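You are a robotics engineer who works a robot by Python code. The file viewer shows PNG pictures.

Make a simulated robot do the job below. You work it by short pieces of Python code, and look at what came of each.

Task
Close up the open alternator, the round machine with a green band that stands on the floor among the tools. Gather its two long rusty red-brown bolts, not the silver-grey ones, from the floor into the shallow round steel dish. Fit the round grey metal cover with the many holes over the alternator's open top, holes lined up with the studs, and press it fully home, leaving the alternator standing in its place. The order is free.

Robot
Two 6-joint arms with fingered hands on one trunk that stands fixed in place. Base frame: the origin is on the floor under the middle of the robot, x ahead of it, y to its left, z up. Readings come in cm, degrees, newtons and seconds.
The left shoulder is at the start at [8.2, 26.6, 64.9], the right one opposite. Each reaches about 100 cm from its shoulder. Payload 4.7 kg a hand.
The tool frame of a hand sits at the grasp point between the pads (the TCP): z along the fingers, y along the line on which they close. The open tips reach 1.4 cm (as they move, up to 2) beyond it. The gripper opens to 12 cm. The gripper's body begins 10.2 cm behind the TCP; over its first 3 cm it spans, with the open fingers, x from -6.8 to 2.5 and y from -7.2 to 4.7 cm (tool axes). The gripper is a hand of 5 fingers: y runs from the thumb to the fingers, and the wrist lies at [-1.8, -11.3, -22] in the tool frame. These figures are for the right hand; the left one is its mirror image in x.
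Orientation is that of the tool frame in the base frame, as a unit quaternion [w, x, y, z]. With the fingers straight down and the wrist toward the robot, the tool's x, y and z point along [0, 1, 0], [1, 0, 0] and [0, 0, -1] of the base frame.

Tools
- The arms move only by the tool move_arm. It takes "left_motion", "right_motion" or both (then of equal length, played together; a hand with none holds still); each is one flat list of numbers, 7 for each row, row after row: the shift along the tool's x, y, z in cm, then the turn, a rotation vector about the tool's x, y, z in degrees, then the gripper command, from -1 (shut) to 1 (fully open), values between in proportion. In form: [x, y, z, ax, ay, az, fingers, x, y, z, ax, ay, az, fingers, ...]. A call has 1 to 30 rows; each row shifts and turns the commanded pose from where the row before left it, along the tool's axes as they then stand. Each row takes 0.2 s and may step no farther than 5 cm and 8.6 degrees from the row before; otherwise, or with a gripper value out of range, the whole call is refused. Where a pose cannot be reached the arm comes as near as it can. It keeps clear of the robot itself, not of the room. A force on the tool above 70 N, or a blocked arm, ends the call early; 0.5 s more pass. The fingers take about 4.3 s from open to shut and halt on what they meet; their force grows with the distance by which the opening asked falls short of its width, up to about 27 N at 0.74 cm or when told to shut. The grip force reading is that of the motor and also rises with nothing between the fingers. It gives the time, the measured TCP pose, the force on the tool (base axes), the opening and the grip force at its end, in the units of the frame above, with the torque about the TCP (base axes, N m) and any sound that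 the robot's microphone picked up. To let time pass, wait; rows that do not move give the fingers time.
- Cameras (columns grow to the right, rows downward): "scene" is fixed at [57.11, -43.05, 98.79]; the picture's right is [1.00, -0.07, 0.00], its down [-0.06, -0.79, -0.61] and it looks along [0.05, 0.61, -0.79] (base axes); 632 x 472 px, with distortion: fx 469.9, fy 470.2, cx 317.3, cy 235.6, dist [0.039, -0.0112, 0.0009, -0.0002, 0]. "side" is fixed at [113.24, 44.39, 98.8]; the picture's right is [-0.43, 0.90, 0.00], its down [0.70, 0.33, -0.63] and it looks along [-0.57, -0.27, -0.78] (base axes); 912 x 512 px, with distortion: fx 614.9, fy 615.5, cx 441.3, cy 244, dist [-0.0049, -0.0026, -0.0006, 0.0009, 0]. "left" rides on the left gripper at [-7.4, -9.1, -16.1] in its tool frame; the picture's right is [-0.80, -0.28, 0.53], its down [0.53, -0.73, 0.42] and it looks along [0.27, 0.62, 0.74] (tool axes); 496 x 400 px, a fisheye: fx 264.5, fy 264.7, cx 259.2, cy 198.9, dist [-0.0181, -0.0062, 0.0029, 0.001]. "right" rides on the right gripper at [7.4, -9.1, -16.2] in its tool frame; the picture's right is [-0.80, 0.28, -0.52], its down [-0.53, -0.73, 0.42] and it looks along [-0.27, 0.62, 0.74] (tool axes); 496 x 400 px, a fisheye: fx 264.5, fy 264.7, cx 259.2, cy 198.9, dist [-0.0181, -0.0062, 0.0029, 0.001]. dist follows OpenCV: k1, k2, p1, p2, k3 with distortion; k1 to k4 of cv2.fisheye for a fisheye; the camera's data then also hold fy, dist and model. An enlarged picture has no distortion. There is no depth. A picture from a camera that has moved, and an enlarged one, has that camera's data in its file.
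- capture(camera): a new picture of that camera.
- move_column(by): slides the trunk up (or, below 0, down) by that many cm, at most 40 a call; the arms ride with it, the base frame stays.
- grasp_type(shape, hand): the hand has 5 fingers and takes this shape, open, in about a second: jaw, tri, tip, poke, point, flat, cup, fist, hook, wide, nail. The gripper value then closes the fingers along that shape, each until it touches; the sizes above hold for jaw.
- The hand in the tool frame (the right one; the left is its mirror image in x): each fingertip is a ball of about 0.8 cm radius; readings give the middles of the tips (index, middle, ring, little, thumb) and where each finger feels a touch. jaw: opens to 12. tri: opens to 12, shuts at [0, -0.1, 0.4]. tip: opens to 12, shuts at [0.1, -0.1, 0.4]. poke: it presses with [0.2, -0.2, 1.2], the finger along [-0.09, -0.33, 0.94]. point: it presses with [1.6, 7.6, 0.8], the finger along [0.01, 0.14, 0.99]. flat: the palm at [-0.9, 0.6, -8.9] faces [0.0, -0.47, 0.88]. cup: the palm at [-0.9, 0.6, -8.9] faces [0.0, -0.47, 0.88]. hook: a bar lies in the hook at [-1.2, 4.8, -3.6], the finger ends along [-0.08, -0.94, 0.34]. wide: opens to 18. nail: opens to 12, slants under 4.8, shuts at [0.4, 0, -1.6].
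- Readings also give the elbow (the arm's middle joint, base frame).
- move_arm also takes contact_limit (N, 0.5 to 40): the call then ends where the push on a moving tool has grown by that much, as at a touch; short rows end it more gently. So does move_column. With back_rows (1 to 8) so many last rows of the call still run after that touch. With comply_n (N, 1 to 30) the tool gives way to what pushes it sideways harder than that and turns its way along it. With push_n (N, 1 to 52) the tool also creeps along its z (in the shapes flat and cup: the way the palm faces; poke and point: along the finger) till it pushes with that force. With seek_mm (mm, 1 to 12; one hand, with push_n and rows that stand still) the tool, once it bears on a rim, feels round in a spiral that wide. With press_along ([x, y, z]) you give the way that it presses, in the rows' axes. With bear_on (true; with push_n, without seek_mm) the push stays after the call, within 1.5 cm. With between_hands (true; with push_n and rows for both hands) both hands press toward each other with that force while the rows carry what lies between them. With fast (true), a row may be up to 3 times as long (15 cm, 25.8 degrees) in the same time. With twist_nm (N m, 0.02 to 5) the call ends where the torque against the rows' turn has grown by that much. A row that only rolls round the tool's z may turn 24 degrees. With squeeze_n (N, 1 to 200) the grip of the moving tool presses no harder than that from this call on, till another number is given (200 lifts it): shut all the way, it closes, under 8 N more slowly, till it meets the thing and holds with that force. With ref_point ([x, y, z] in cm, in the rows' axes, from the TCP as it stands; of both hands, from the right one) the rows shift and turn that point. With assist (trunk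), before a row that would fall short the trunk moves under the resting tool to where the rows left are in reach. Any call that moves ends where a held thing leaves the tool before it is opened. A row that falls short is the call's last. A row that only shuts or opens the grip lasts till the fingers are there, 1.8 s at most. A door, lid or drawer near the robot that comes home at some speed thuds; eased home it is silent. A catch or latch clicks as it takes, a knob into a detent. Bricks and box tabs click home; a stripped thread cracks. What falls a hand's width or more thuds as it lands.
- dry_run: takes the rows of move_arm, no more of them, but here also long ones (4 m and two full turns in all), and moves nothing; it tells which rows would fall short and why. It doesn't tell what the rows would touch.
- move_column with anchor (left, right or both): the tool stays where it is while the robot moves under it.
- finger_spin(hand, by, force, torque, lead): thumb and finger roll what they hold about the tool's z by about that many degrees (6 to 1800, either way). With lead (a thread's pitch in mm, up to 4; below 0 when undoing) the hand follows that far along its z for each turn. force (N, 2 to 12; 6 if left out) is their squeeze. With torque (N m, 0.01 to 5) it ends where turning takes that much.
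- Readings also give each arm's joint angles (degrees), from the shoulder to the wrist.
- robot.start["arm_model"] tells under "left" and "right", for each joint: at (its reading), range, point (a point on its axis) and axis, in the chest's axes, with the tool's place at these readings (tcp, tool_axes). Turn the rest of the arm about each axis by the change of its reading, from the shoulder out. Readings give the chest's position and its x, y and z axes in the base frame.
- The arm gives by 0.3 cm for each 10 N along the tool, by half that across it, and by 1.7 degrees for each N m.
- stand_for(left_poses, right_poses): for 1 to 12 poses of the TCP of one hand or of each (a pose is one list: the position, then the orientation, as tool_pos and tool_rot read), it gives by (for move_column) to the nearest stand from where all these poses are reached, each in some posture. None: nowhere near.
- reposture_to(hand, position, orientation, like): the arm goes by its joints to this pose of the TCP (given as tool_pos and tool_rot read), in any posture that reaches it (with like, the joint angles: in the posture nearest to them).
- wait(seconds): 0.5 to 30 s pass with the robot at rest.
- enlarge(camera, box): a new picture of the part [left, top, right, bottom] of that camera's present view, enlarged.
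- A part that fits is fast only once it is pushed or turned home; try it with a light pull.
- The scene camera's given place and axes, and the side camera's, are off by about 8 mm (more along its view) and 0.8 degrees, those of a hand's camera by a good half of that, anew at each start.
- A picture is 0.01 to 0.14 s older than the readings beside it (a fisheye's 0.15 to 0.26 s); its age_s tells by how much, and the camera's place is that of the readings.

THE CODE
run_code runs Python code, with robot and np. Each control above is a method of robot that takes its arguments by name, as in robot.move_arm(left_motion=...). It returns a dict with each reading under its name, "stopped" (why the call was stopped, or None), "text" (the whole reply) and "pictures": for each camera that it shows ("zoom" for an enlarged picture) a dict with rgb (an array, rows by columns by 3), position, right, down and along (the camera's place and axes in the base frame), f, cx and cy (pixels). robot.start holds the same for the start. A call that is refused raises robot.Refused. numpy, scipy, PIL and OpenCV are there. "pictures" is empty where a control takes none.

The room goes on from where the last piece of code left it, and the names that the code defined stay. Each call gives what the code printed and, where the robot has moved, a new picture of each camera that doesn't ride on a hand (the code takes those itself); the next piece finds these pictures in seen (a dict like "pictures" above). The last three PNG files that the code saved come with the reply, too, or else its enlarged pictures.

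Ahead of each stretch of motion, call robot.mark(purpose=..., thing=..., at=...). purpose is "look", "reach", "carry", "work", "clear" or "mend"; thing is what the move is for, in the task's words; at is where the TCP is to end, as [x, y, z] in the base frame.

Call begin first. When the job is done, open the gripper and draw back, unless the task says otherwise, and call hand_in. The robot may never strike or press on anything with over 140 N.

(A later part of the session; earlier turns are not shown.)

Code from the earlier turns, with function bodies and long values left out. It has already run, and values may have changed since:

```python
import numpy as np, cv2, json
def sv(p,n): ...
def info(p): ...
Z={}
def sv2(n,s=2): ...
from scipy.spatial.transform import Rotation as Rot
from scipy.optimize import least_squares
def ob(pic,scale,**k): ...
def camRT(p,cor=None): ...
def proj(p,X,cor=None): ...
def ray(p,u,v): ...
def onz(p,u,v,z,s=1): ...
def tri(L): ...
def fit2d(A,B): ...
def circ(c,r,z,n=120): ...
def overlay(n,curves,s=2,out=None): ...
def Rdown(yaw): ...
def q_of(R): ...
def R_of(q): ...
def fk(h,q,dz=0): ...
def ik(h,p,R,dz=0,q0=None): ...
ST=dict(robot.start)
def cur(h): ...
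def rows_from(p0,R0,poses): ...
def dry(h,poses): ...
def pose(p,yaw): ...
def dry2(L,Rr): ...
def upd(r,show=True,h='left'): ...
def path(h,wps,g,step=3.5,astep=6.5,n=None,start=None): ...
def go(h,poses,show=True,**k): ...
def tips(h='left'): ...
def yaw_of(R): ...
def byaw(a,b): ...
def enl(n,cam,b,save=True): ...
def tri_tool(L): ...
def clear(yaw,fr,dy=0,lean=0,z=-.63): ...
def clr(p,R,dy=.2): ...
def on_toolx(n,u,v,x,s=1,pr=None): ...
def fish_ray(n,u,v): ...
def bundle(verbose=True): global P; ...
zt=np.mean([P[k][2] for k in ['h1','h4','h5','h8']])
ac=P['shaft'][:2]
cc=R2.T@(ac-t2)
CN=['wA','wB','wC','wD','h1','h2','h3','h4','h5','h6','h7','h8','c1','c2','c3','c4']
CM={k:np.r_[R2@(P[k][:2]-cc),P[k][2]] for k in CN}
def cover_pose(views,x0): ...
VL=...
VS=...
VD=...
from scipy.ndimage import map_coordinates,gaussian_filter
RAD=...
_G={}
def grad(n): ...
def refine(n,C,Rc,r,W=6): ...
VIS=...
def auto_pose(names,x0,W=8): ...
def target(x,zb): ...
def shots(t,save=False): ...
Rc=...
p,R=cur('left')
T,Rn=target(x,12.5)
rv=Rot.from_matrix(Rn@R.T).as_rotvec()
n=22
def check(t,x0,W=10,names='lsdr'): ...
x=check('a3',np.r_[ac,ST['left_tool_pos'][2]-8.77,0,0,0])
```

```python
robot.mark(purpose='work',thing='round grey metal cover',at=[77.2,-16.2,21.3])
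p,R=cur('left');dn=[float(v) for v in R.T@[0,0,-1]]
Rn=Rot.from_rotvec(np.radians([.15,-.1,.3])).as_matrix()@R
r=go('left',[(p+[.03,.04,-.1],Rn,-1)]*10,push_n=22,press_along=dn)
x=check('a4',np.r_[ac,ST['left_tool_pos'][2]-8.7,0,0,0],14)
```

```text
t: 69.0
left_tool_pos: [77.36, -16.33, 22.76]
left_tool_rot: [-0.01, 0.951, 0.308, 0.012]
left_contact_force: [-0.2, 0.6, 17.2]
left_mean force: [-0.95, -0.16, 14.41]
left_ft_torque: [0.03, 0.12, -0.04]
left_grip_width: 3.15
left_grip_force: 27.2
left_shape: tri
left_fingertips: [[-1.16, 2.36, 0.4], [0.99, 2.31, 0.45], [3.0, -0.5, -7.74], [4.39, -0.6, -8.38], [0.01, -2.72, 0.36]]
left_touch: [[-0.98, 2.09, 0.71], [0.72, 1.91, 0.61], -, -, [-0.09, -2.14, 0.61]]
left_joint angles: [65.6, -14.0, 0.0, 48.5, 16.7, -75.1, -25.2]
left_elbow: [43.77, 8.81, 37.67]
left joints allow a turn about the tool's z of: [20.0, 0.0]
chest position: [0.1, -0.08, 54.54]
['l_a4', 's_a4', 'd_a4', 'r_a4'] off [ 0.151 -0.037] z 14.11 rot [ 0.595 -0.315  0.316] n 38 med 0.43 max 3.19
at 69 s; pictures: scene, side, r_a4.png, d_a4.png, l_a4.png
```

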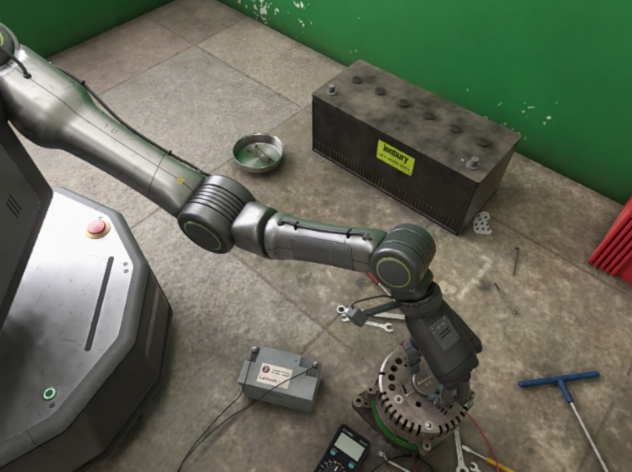

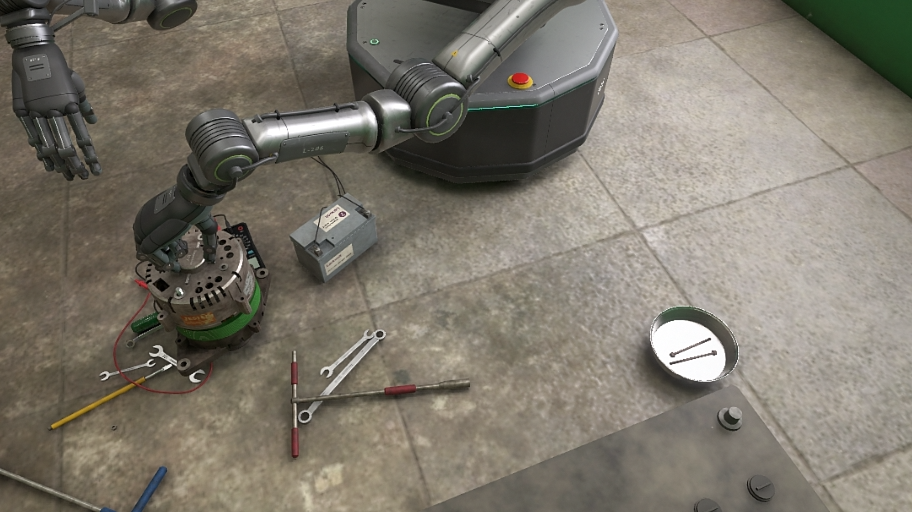

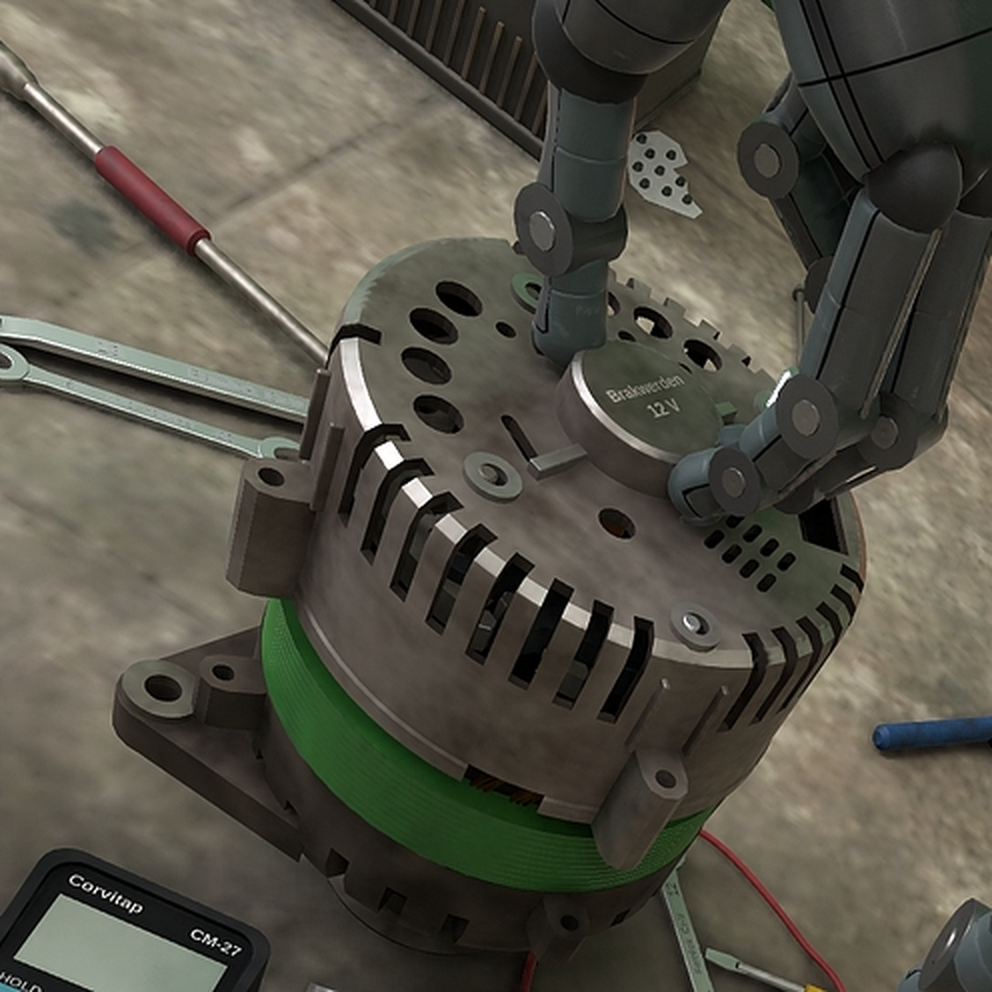

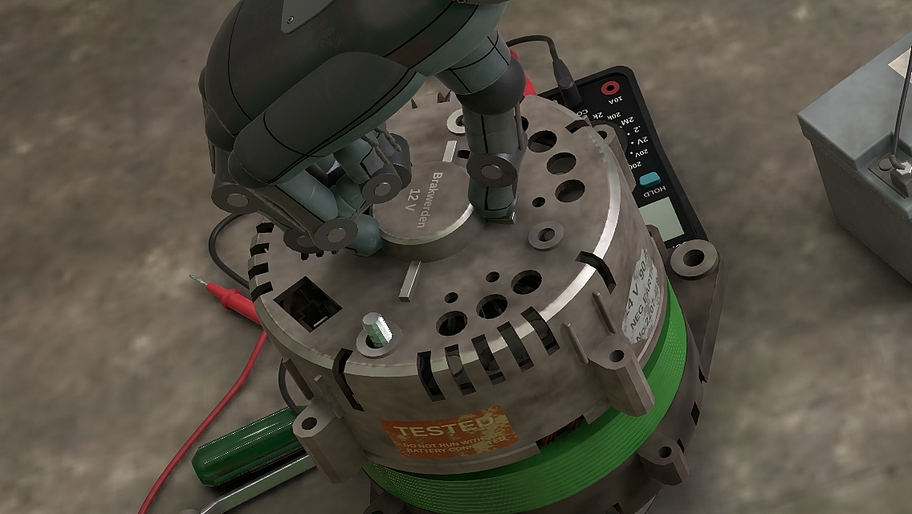

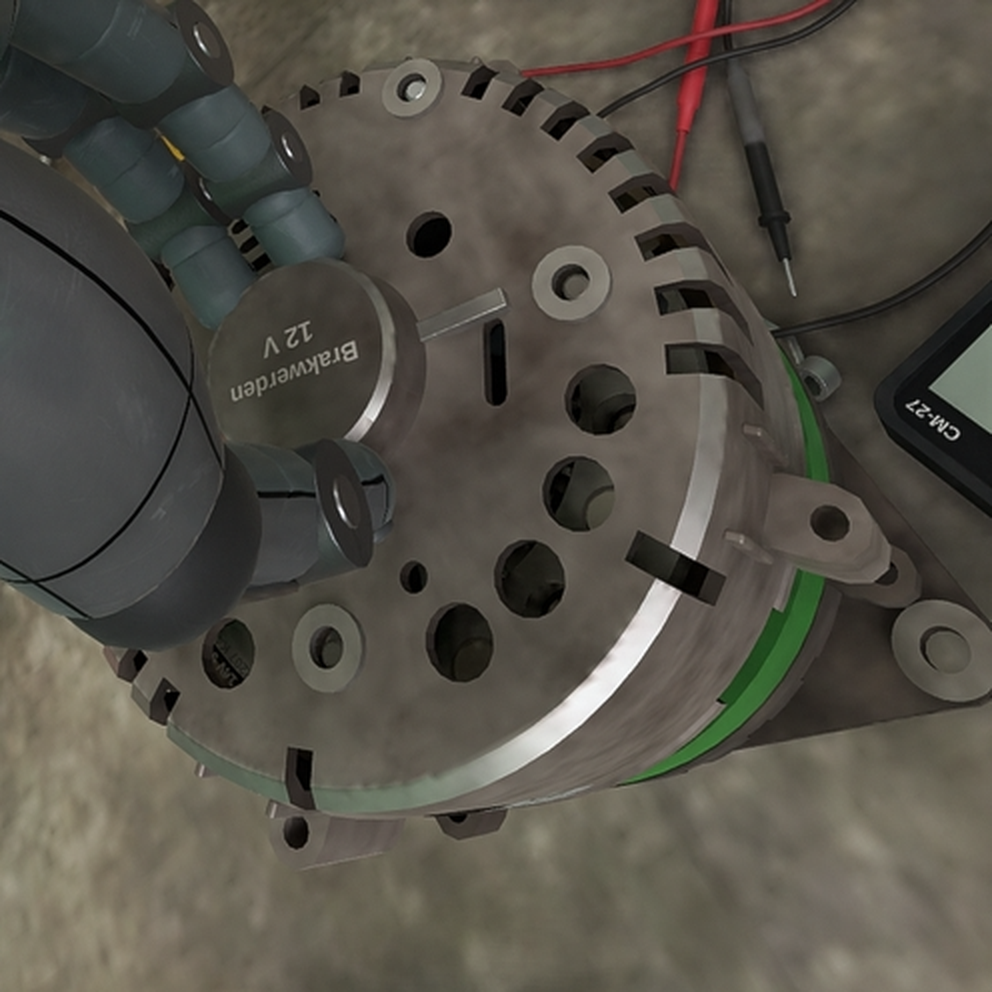

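```python
overlay('l_alt',[circ(ac,7.6,13.2),circ(ac,7.6,10.4),circ(ac,7.2,18.2),circ(ac,1.75,20.9,40),circ(ac,1.75,19.9,40)],s=2.5)
def t2_(L): return tri([(n,(u+.5)/s-.5,(v+.5)/s-.5) for n,u,v,s in L])
for nm,L in dict(conn=[('r_alt3',912,480,2),('r_alt2',690,343,2),('s_alt',477,213,1),('alt',319,242,1)],fins=[('r_alt3',835,535,2),('r_alt2',705,472,2),('s_alt',411,258,1),('alt',340,188,1)]).items():
    X=t2_(L);print(nm,X,X[:2]-ac)
print('window',[ (onz('s_cov2',u,v,zt,2)[:2]-cc).round(2) for u,v in [(897,404),(973,417),(945,524),(868,511)]])
enl('d_a4z','side',[140,265,215,310]);enl('r_a4z','right',[150,115,230,170]);sv2('r_a4z')
```

```text
conn [ 82.49  -18.034  19.978] [ 5.481 -1.852]
fins [ 79.283 -19.789  19.628] [ 2.274 -3.606]
window [array([ 5.08, -0.5 ]), array([ 6.55, -0.89]), array([ 5.95, -3.36]), array([ 4.47, -2.98])]
at 69 s; pictures: l_alt_o.png, d_a4z.png, r_a4z.png
```

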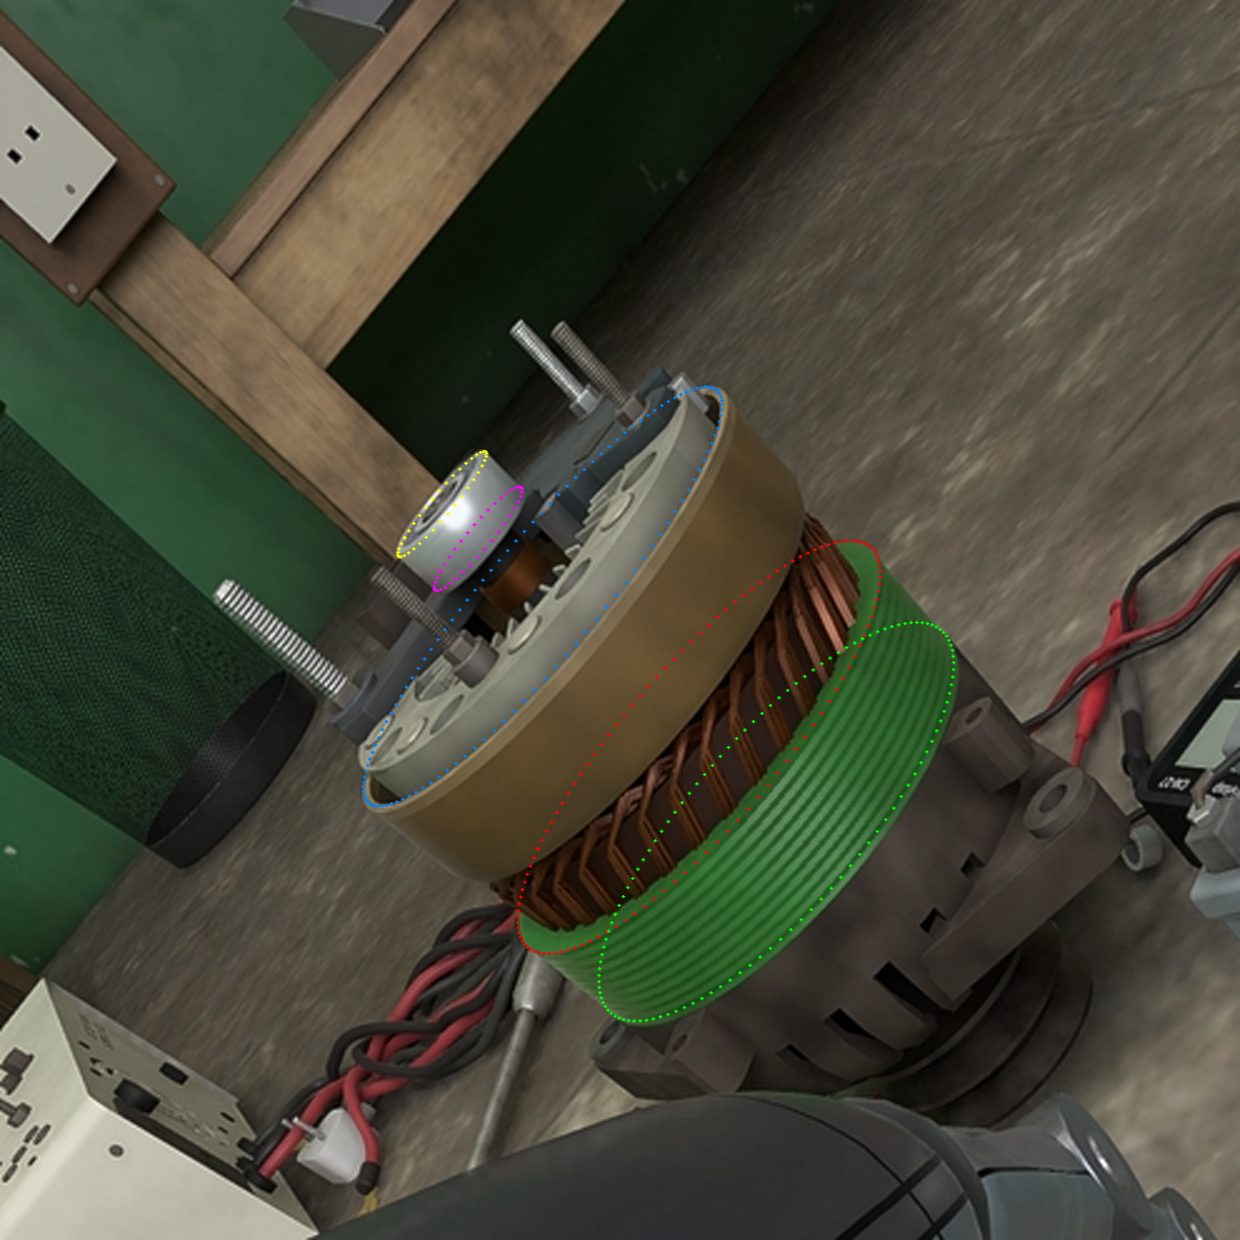

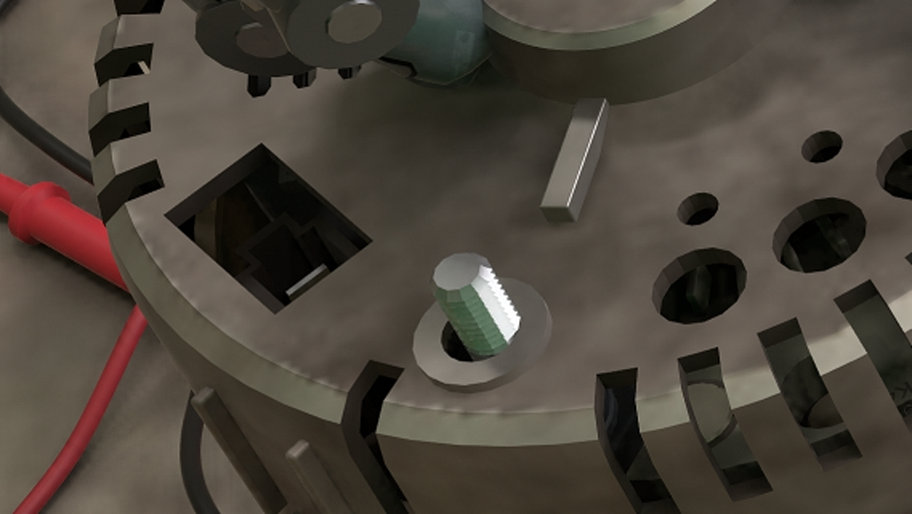

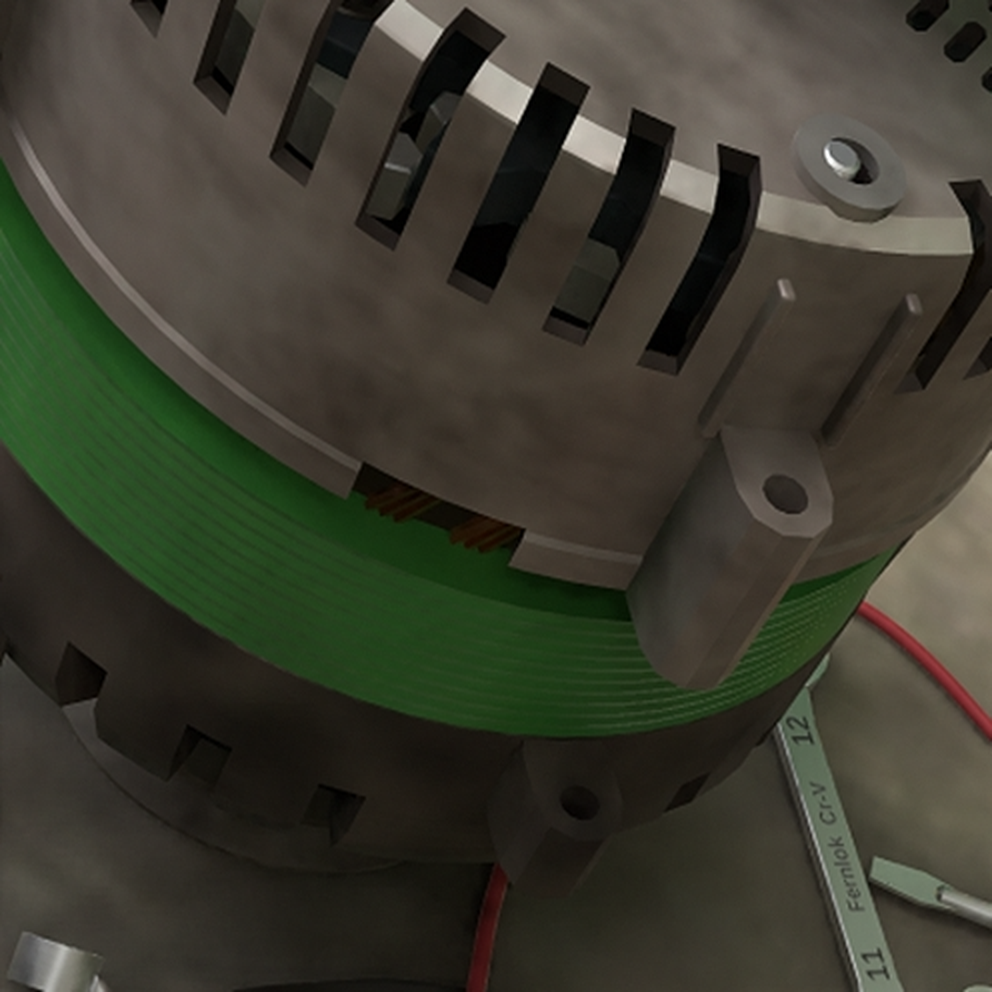

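```python
p,R=cur('left');dn=[float(v) for v in R.T@[0,0,-1]]
T,Rn=target(x,x[2]);T=T+[-.06,.04,0];print(T-p);rv=Rot.from_matrix(Rn@R.T).as_rotvec()*1.2
r=go('left',[(p+(T-p)*min(1,i/3),Rot.from_rotvec(rv*min(1,i/3)).as_matrix()@R,-1) for i in range(1,14)],push_n=40,press_along=dn)
x=check('a5',np.r_[ac,ST['left_tool_pos'][2]-8.6,0,0,0],14)
```

```text
[-0.164  0.165 -0.001]
t: 71.8
left_tool_pos: [77.12, -16.29, 22.56]
left_tool_rot: [-0.004, 0.952, 0.305, 0.008]
left_contact_force: [0.3, 1.0, 34.3]
left_mean force: [-0.34, 1.3, 34.63]
left_ft_torque: [0.04, 0.26, 0.01]
left_grip_width: 3.24
left_grip_force: 27.1
left_shape: tri
left_fingertips: [[-1.16, 2.36, 0.4], [1.03, 2.37, 0.44], [3.0, -0.5, -7.74], [4.39, -0.6, -8.38], [0.05, -2.76, 0.3]]
left_touch: [[-1.0, 2.27, 0.78], [0.6, 1.93, 0.66], -, -, [-0.19, -2.4, 0.66]]
left_joint angles: [65.4, -13.7, 0.0, 48.1, 18.0, -74.5, -25.6]
left_elbow: [43.46, 8.86, 37.47]
left joints allow a turn about the tool's z of: [20.0, 0.0]
chest position: [-0.06, -0.1, 54.37]
['l_a5', 's_a5', 'd_a5', 'r_a5'] off [ 0.117 -0.128] z 14.00 rot [ 0.156 -0.292  0.656] n 38 med 0.52 max 3.85
at 72 s; pictures: scene, side, r_a5.png, d_a5.png, l_a5.png
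```

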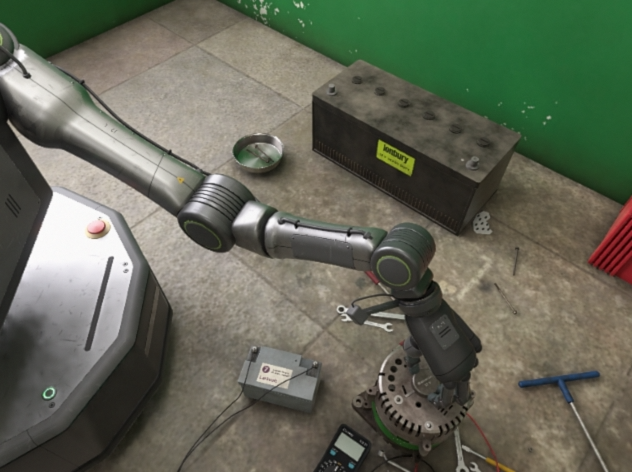

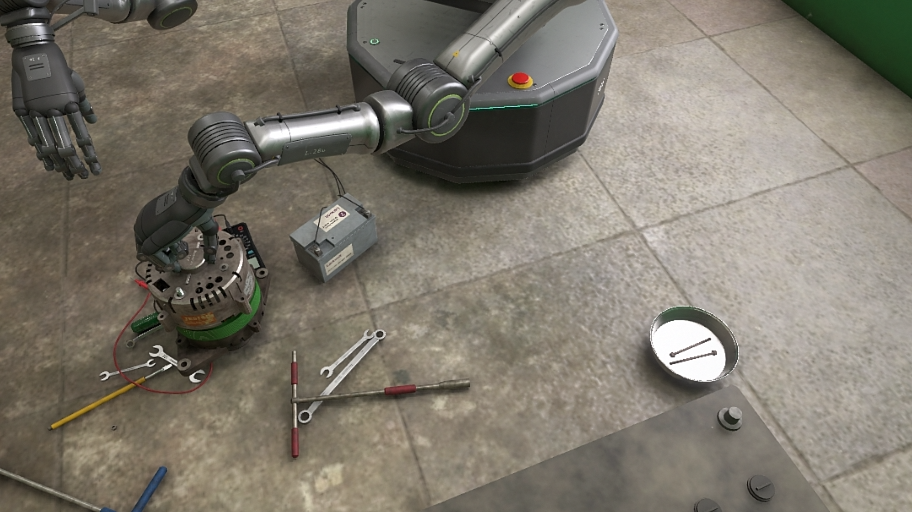

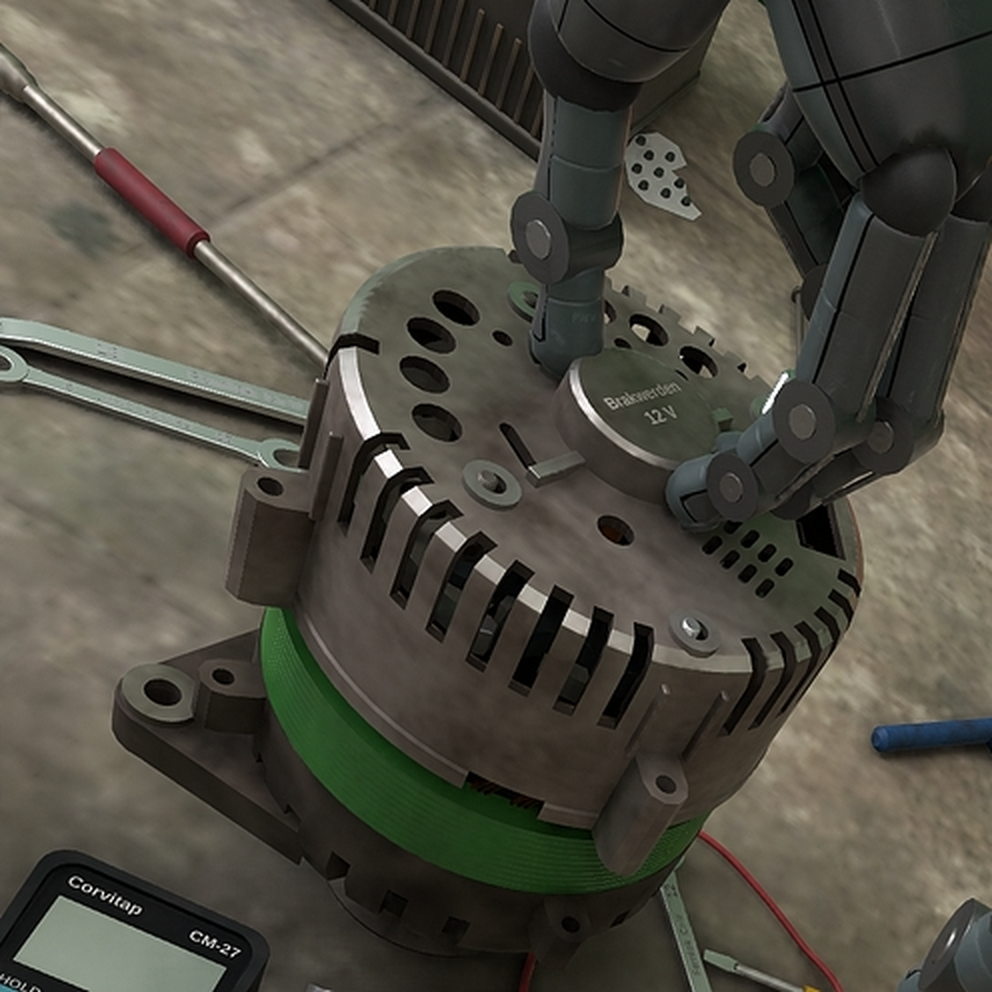

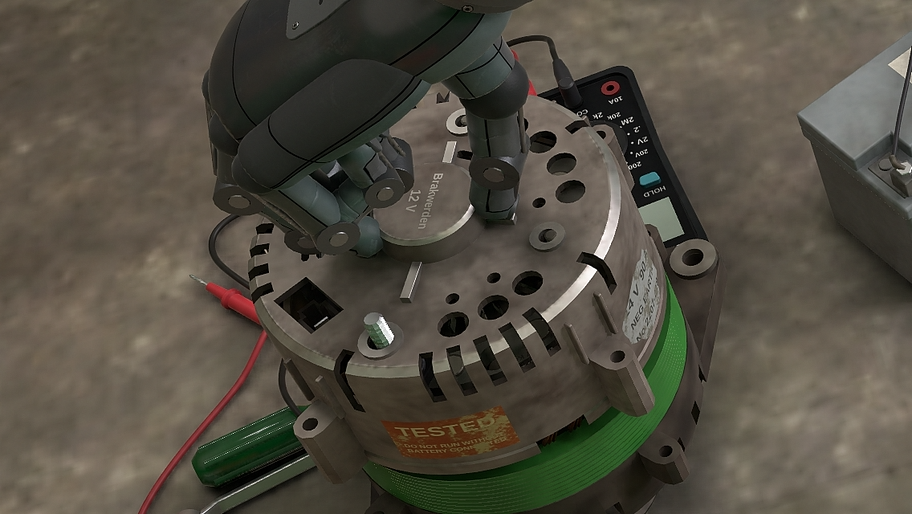

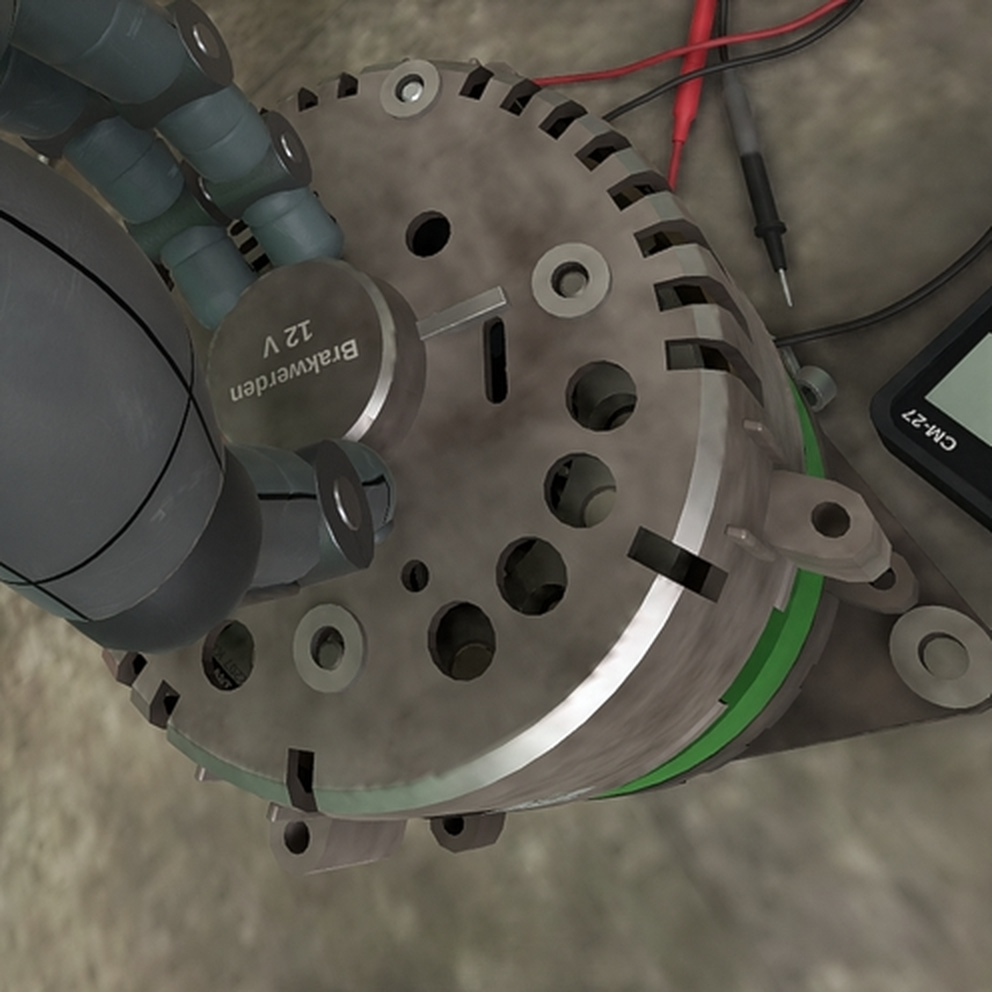

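```python
P['e3']=onz('alt',361,395,P['e1'][2])
for t in ['a2','a3','a4','a5']:
    out=[]
    for c,k,r_ in [('s','E1',1.15),('s','e1',.29),('s','e4',.29),('d','E1',1.15),('d','e2',.29)]:
        b=refine(c+'_'+t,P[k],np.eye(3),r_,4)
        out.append((c+k,None if b is None else (b[1]-proj(c+'_'+t,P[k])).round(1).tolist()))
    print(t,out)
for t,z in [('a3',14.2),('a4',14.1),('a5',14.0)]:
    xx=auto_pose(['s_'+t,'d_'+t],np.r_[ac,z,0,0,0]);print('  top off',(Rot.from_rotvec(np.radians(xx[3:])).apply([0,0,7])+xx[:3])[:2]-ac)
enl('l_z5','left',[250,165,340,305]);sv2('l_z5');enl('d_z5','side',[140,265,215,310]);enl('s_z5','scene',[375,365,450,435]);sv2('s_z5')
```

```text
a2 [('sE1', [0.8, -0.1]), ('se1', [-0.2, -0.2]), ('se4', None), ('dE1', [-1.1, 0.3]), ('de2', [-1.3, -0.6])]
a3 [('sE1', [0.8, -0.6]), ('se1', [-0.3, -0.4]), ('se4', None), ('dE1', [-0.9, 0.4]), ('de2', [-1.5, -0.2])]
a4 [('sE1', [0.8, 0.3]), ('se1', [-0.2, 0.3]), ('se4', None), ('dE1', [-1.5, 0.1]), ('de2', [-1.1, -0.9])]
a5 [('sE1', [0.6, 1.7]), ('se1', [-0.2, 1.4]), ('se4', None), ('dE1', [-2.4, -0.6]), ('de2', [-0.2, -1.9])]
['s_a3', 'd_a3'] off [-0.059 -0.078] z 14.19 rot [-0.212  0.107 -0.531] n 19 med 0.37 max 0.74
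  top off [-0.046 -0.052]
['s_a4', 'd_a4'] off [ 0.158 -0.042] z 14.10 rot [ 0.574 -0.39   0.364] n 19 med 0.33 max 0.91
  top off [ 0.111 -0.113]
['s_a5', 'd_a5'] off [ 0.131 -0.132] z 14.01 rot [ 0.123 -0.321  0.651] n 19 med 0.43 max 0.87
  top off [ 0.092 -0.148]
at 72 s; pictures: l_z5.png, d_z5.png, s_z5.png
```

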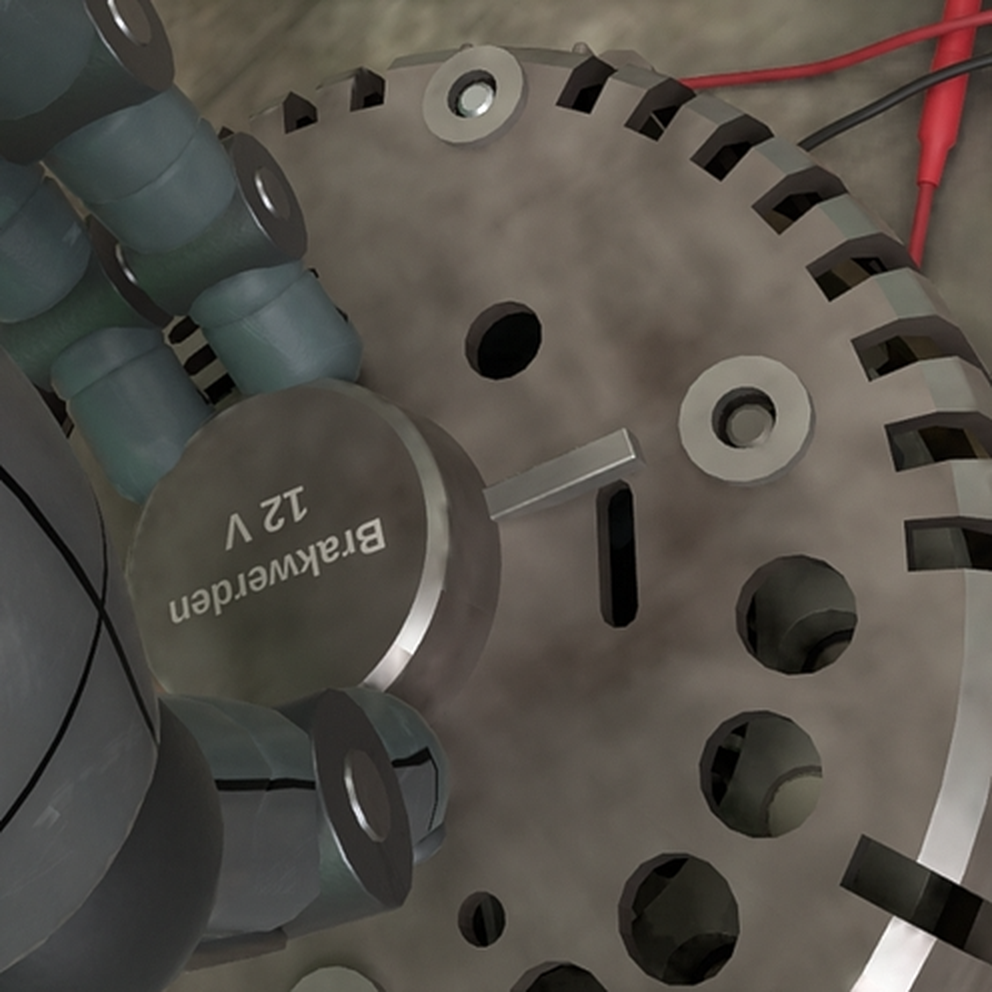

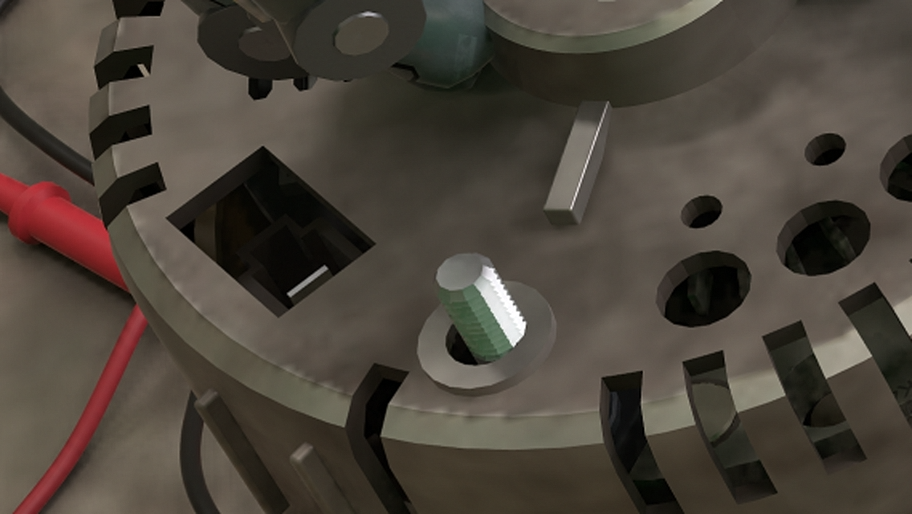

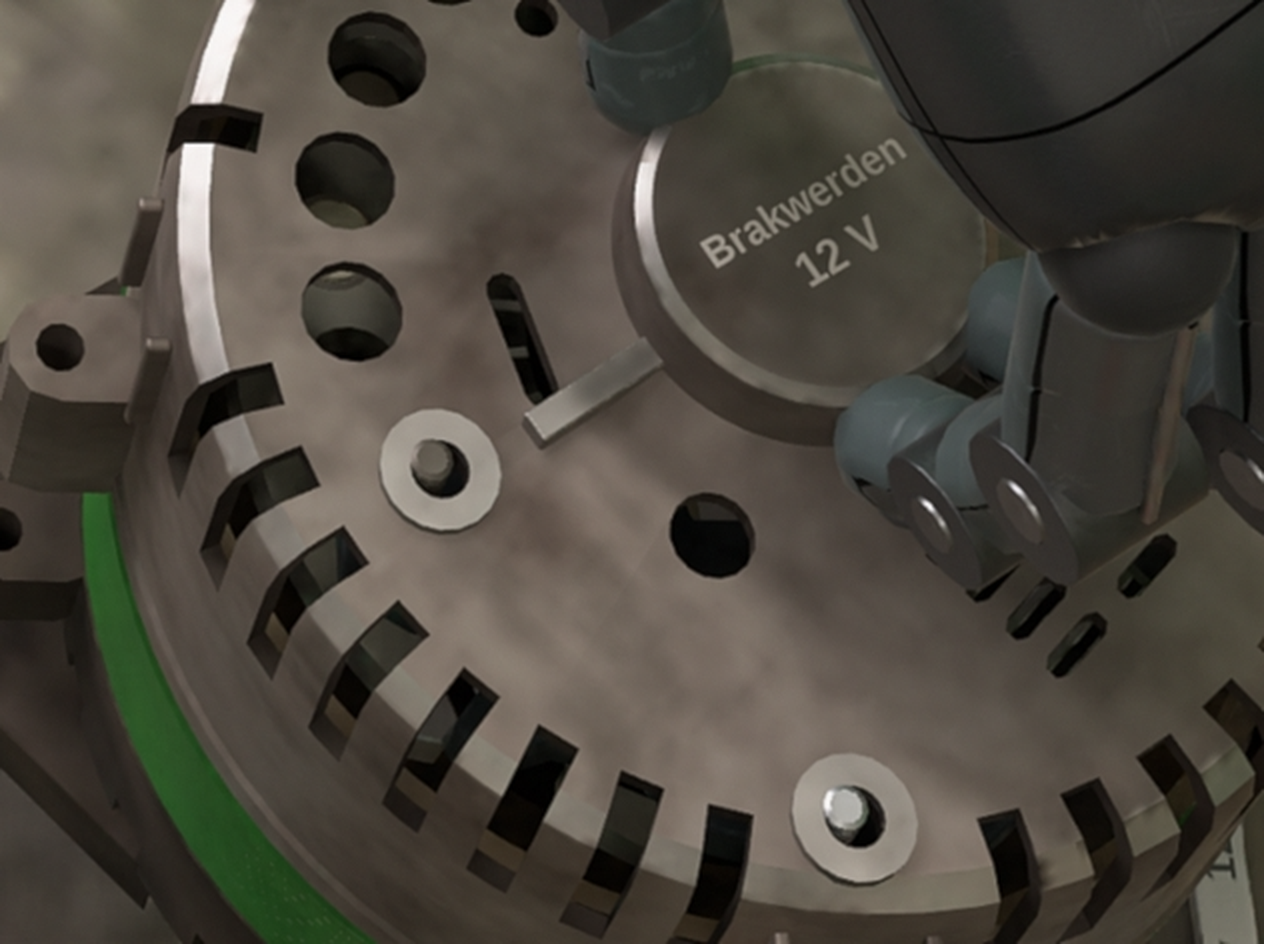

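```python
p,R=cur('left');dn=[float(v) for v in R.T@[0,0,-1]]
d=np.array([-.22,.25,0]);rv=np.radians([-.2,.35,-.2])
r=go('left',[(p+d*min(1,i/3),Rot.from_rotvec(rv*min(1,i/3)).as_matrix()@R,-1) for i in range(1,12)],push_n=52,press_along=dn)
x=check('a6',np.r_[ac,ST['left_tool_pos'][2]-8.5,0,0,0],14)
```

```text
t: 74.2
left_tool_pos: [77.18, -16.25, 22.58]
left_tool_rot: [-0.001, 0.953, 0.302, 0.006]
left_contact_force: [2.8, -1.9, 47.3]
left_mean force: [1.89, -1.02, 46.56]
left_ft_torque: [0.06, 0.4, 0.03]
left_grip_width: 3.26
left_grip_force: 27.5
left_shape: tri
left_fingertips: [[-1.1, 2.51, 0.44], [0.99, 2.39, 0.39], [3.0, -0.5, -7.74], [4.39, -0.6, -8.38], [-0.05, -2.74, 0.29]]
left_touch: [[-1.06, 2.18, 0.8], [0.7, 2.0, 0.65], -, -, [-0.28, -2.52, 0.81]]
left_joint angles: [65.2, -13.5, 0.0, 48.1, 18.6, -74.3, -26.0]
left_elbow: [43.77, 9.09, 37.34]
left joints allow a turn about the tool's z of: [20.0, 0.0]
chest position: [-0.01, 0.03, 54.52]
['l_a6', 's_a6', 'd_a6', 'r_a6'] off [ 0.145 -0.121] z 13.96 rot [ 0.262 -0.477  0.632] n 38 med 0.69 max 3.79
at 74 s; pictures: scene, side, r_a6.png, d_a6.png, l_a6.png
```

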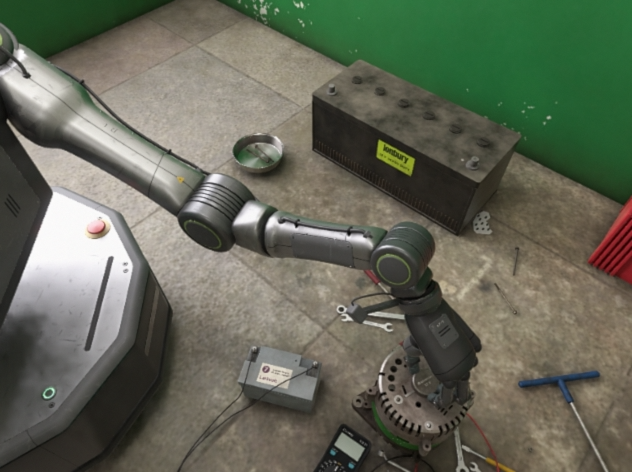

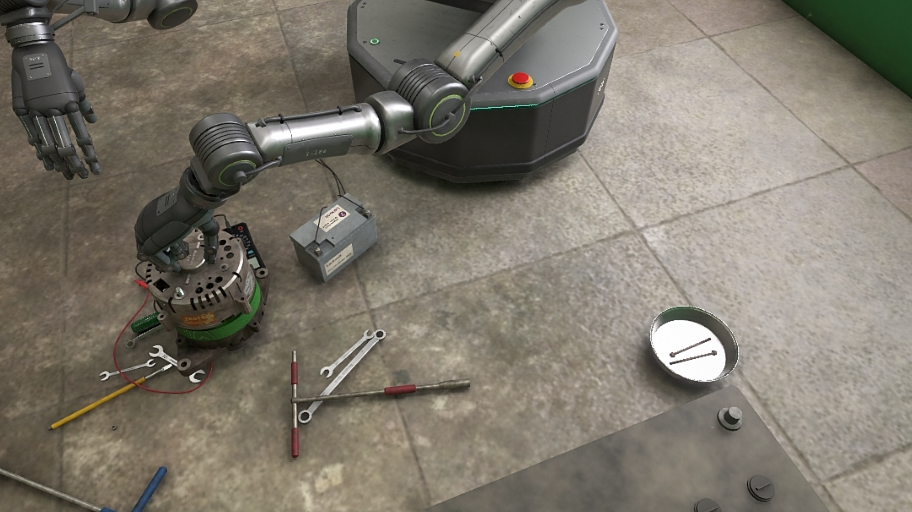

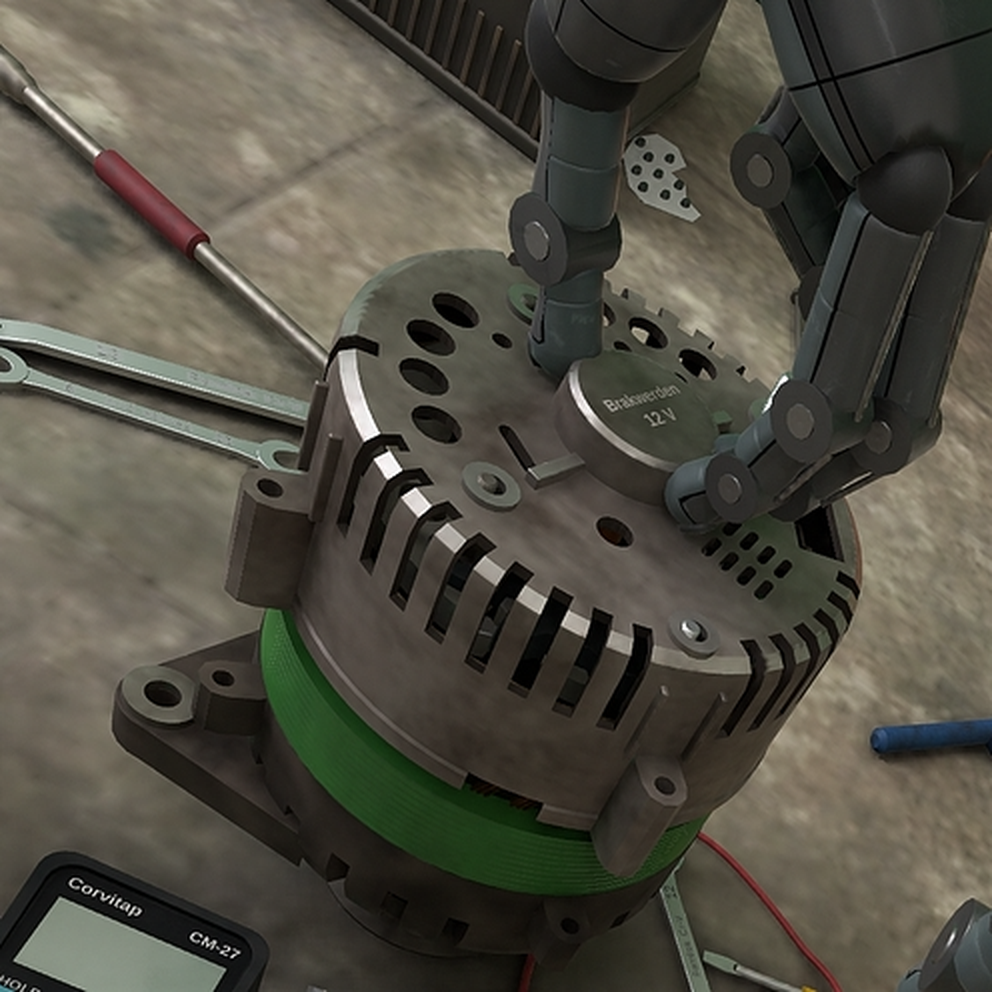

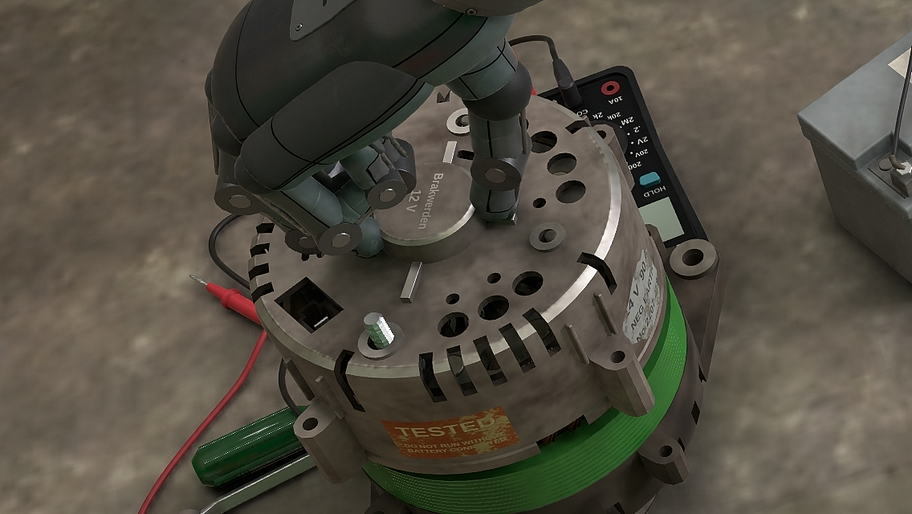

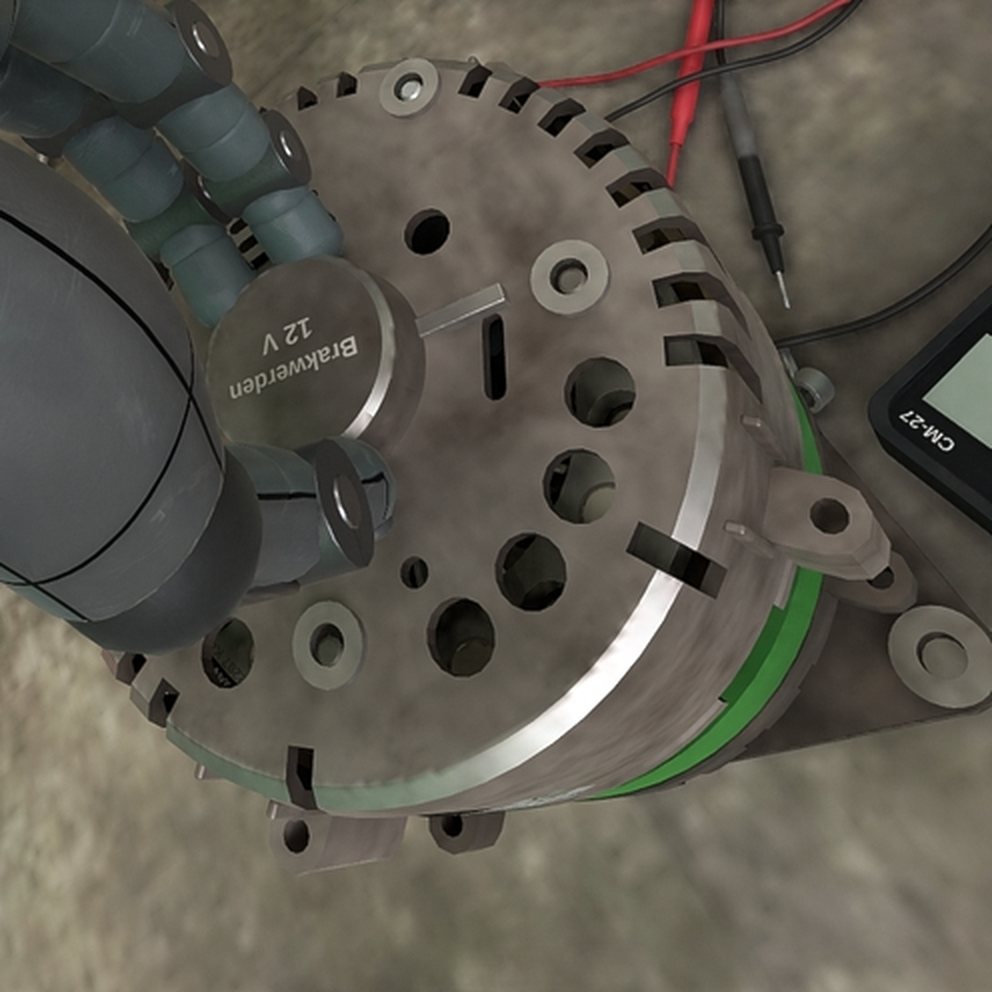

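```python
for k in ['e1','e2','e3','e4']: print(k,np.hypot(*(P[k][:2]-ac)).round(3),end=' ')
print((P['e2']+P['e4'])[:2]/2-ac,(P['e1']+P['e3'])[:2]/2-ac,(CM['c1']+CM['c3'])/2,(CM['c2']+CM['c4'])/2)
p,R=cur('left');dn=[float(v) for v in R.T@[0,0,-1]]
d=np.array([.38,-.35,0]);rv=np.radians([.65,-.45,.2])
r=go('left',[(p+d*min(1,i/4),Rot.from_rotvec(rv*min(1,i/4)).as_matrix()@R,-1) for i in range(1,10)],push_n=4,press_along=dn)
x=check('a7',np.r_[ac,ST['left_tool_pos'][2]-8.65,0,0,0],14)
def top(x): return (Rot.from_rotvec(np.radians(x[3:])).apply([0,0,6.8])+x[:3])[:2]-ac
print(top(x))
```

```text
e1 8.679 e2 8.721 e3 8.797 e4 8.7 [0.017 0.009] [ 0.054 -0.051] [0.028 0.02  3.665] [0.018 0.02  3.661]
t: 76.3
left_tool_pos: [77.26, -16.17, 22.71]
left_tool_rot: [-0.011, 0.953, 0.303, 0.004]
left_contact_force: [0.9, -0.1, -2.2]
left_mean force: [-0.1, 0.01, 0.48]
left_ft_torque: [-0.01, -0.05, -0.03]
left_grip_width: 3.19
left_grip_force: 27.1
left_shape: tri
left_fingertips: [[-1.11, 2.5, 0.53], [0.99, 2.39, 0.39], [3.0, -0.5, -7.74], [4.39, -0.6, -8.38], [-0.13, -2.75, 0.37]]
left_touch: [[-0.77, 2.01, 0.55], [0.76, 1.89, 0.49], -, -, [-0.18, -2.13, 0.4]]
left_joint angles: [65.7, -13.6, 0.0, 48.5, 18.0, -75.9, -25.5]
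left_elbow: [43.79, 8.86, 37.81]
left joints allow a turn about the tool's z of: [20.0, 0.0]
chest position: [0.29, -0.21, 54.39]
['l_a7', 's_a7', 'd_a7', 'r_a7'] off [-0.009  0.086] z 14.00 rot [ 0.695 -0.021  1.035] n 38 med 0.55 max 3.79
[-0.011  0.004]
at 76 s; pictures: scene, side, r_a7.png, d_a7.png, l_a7.png
```

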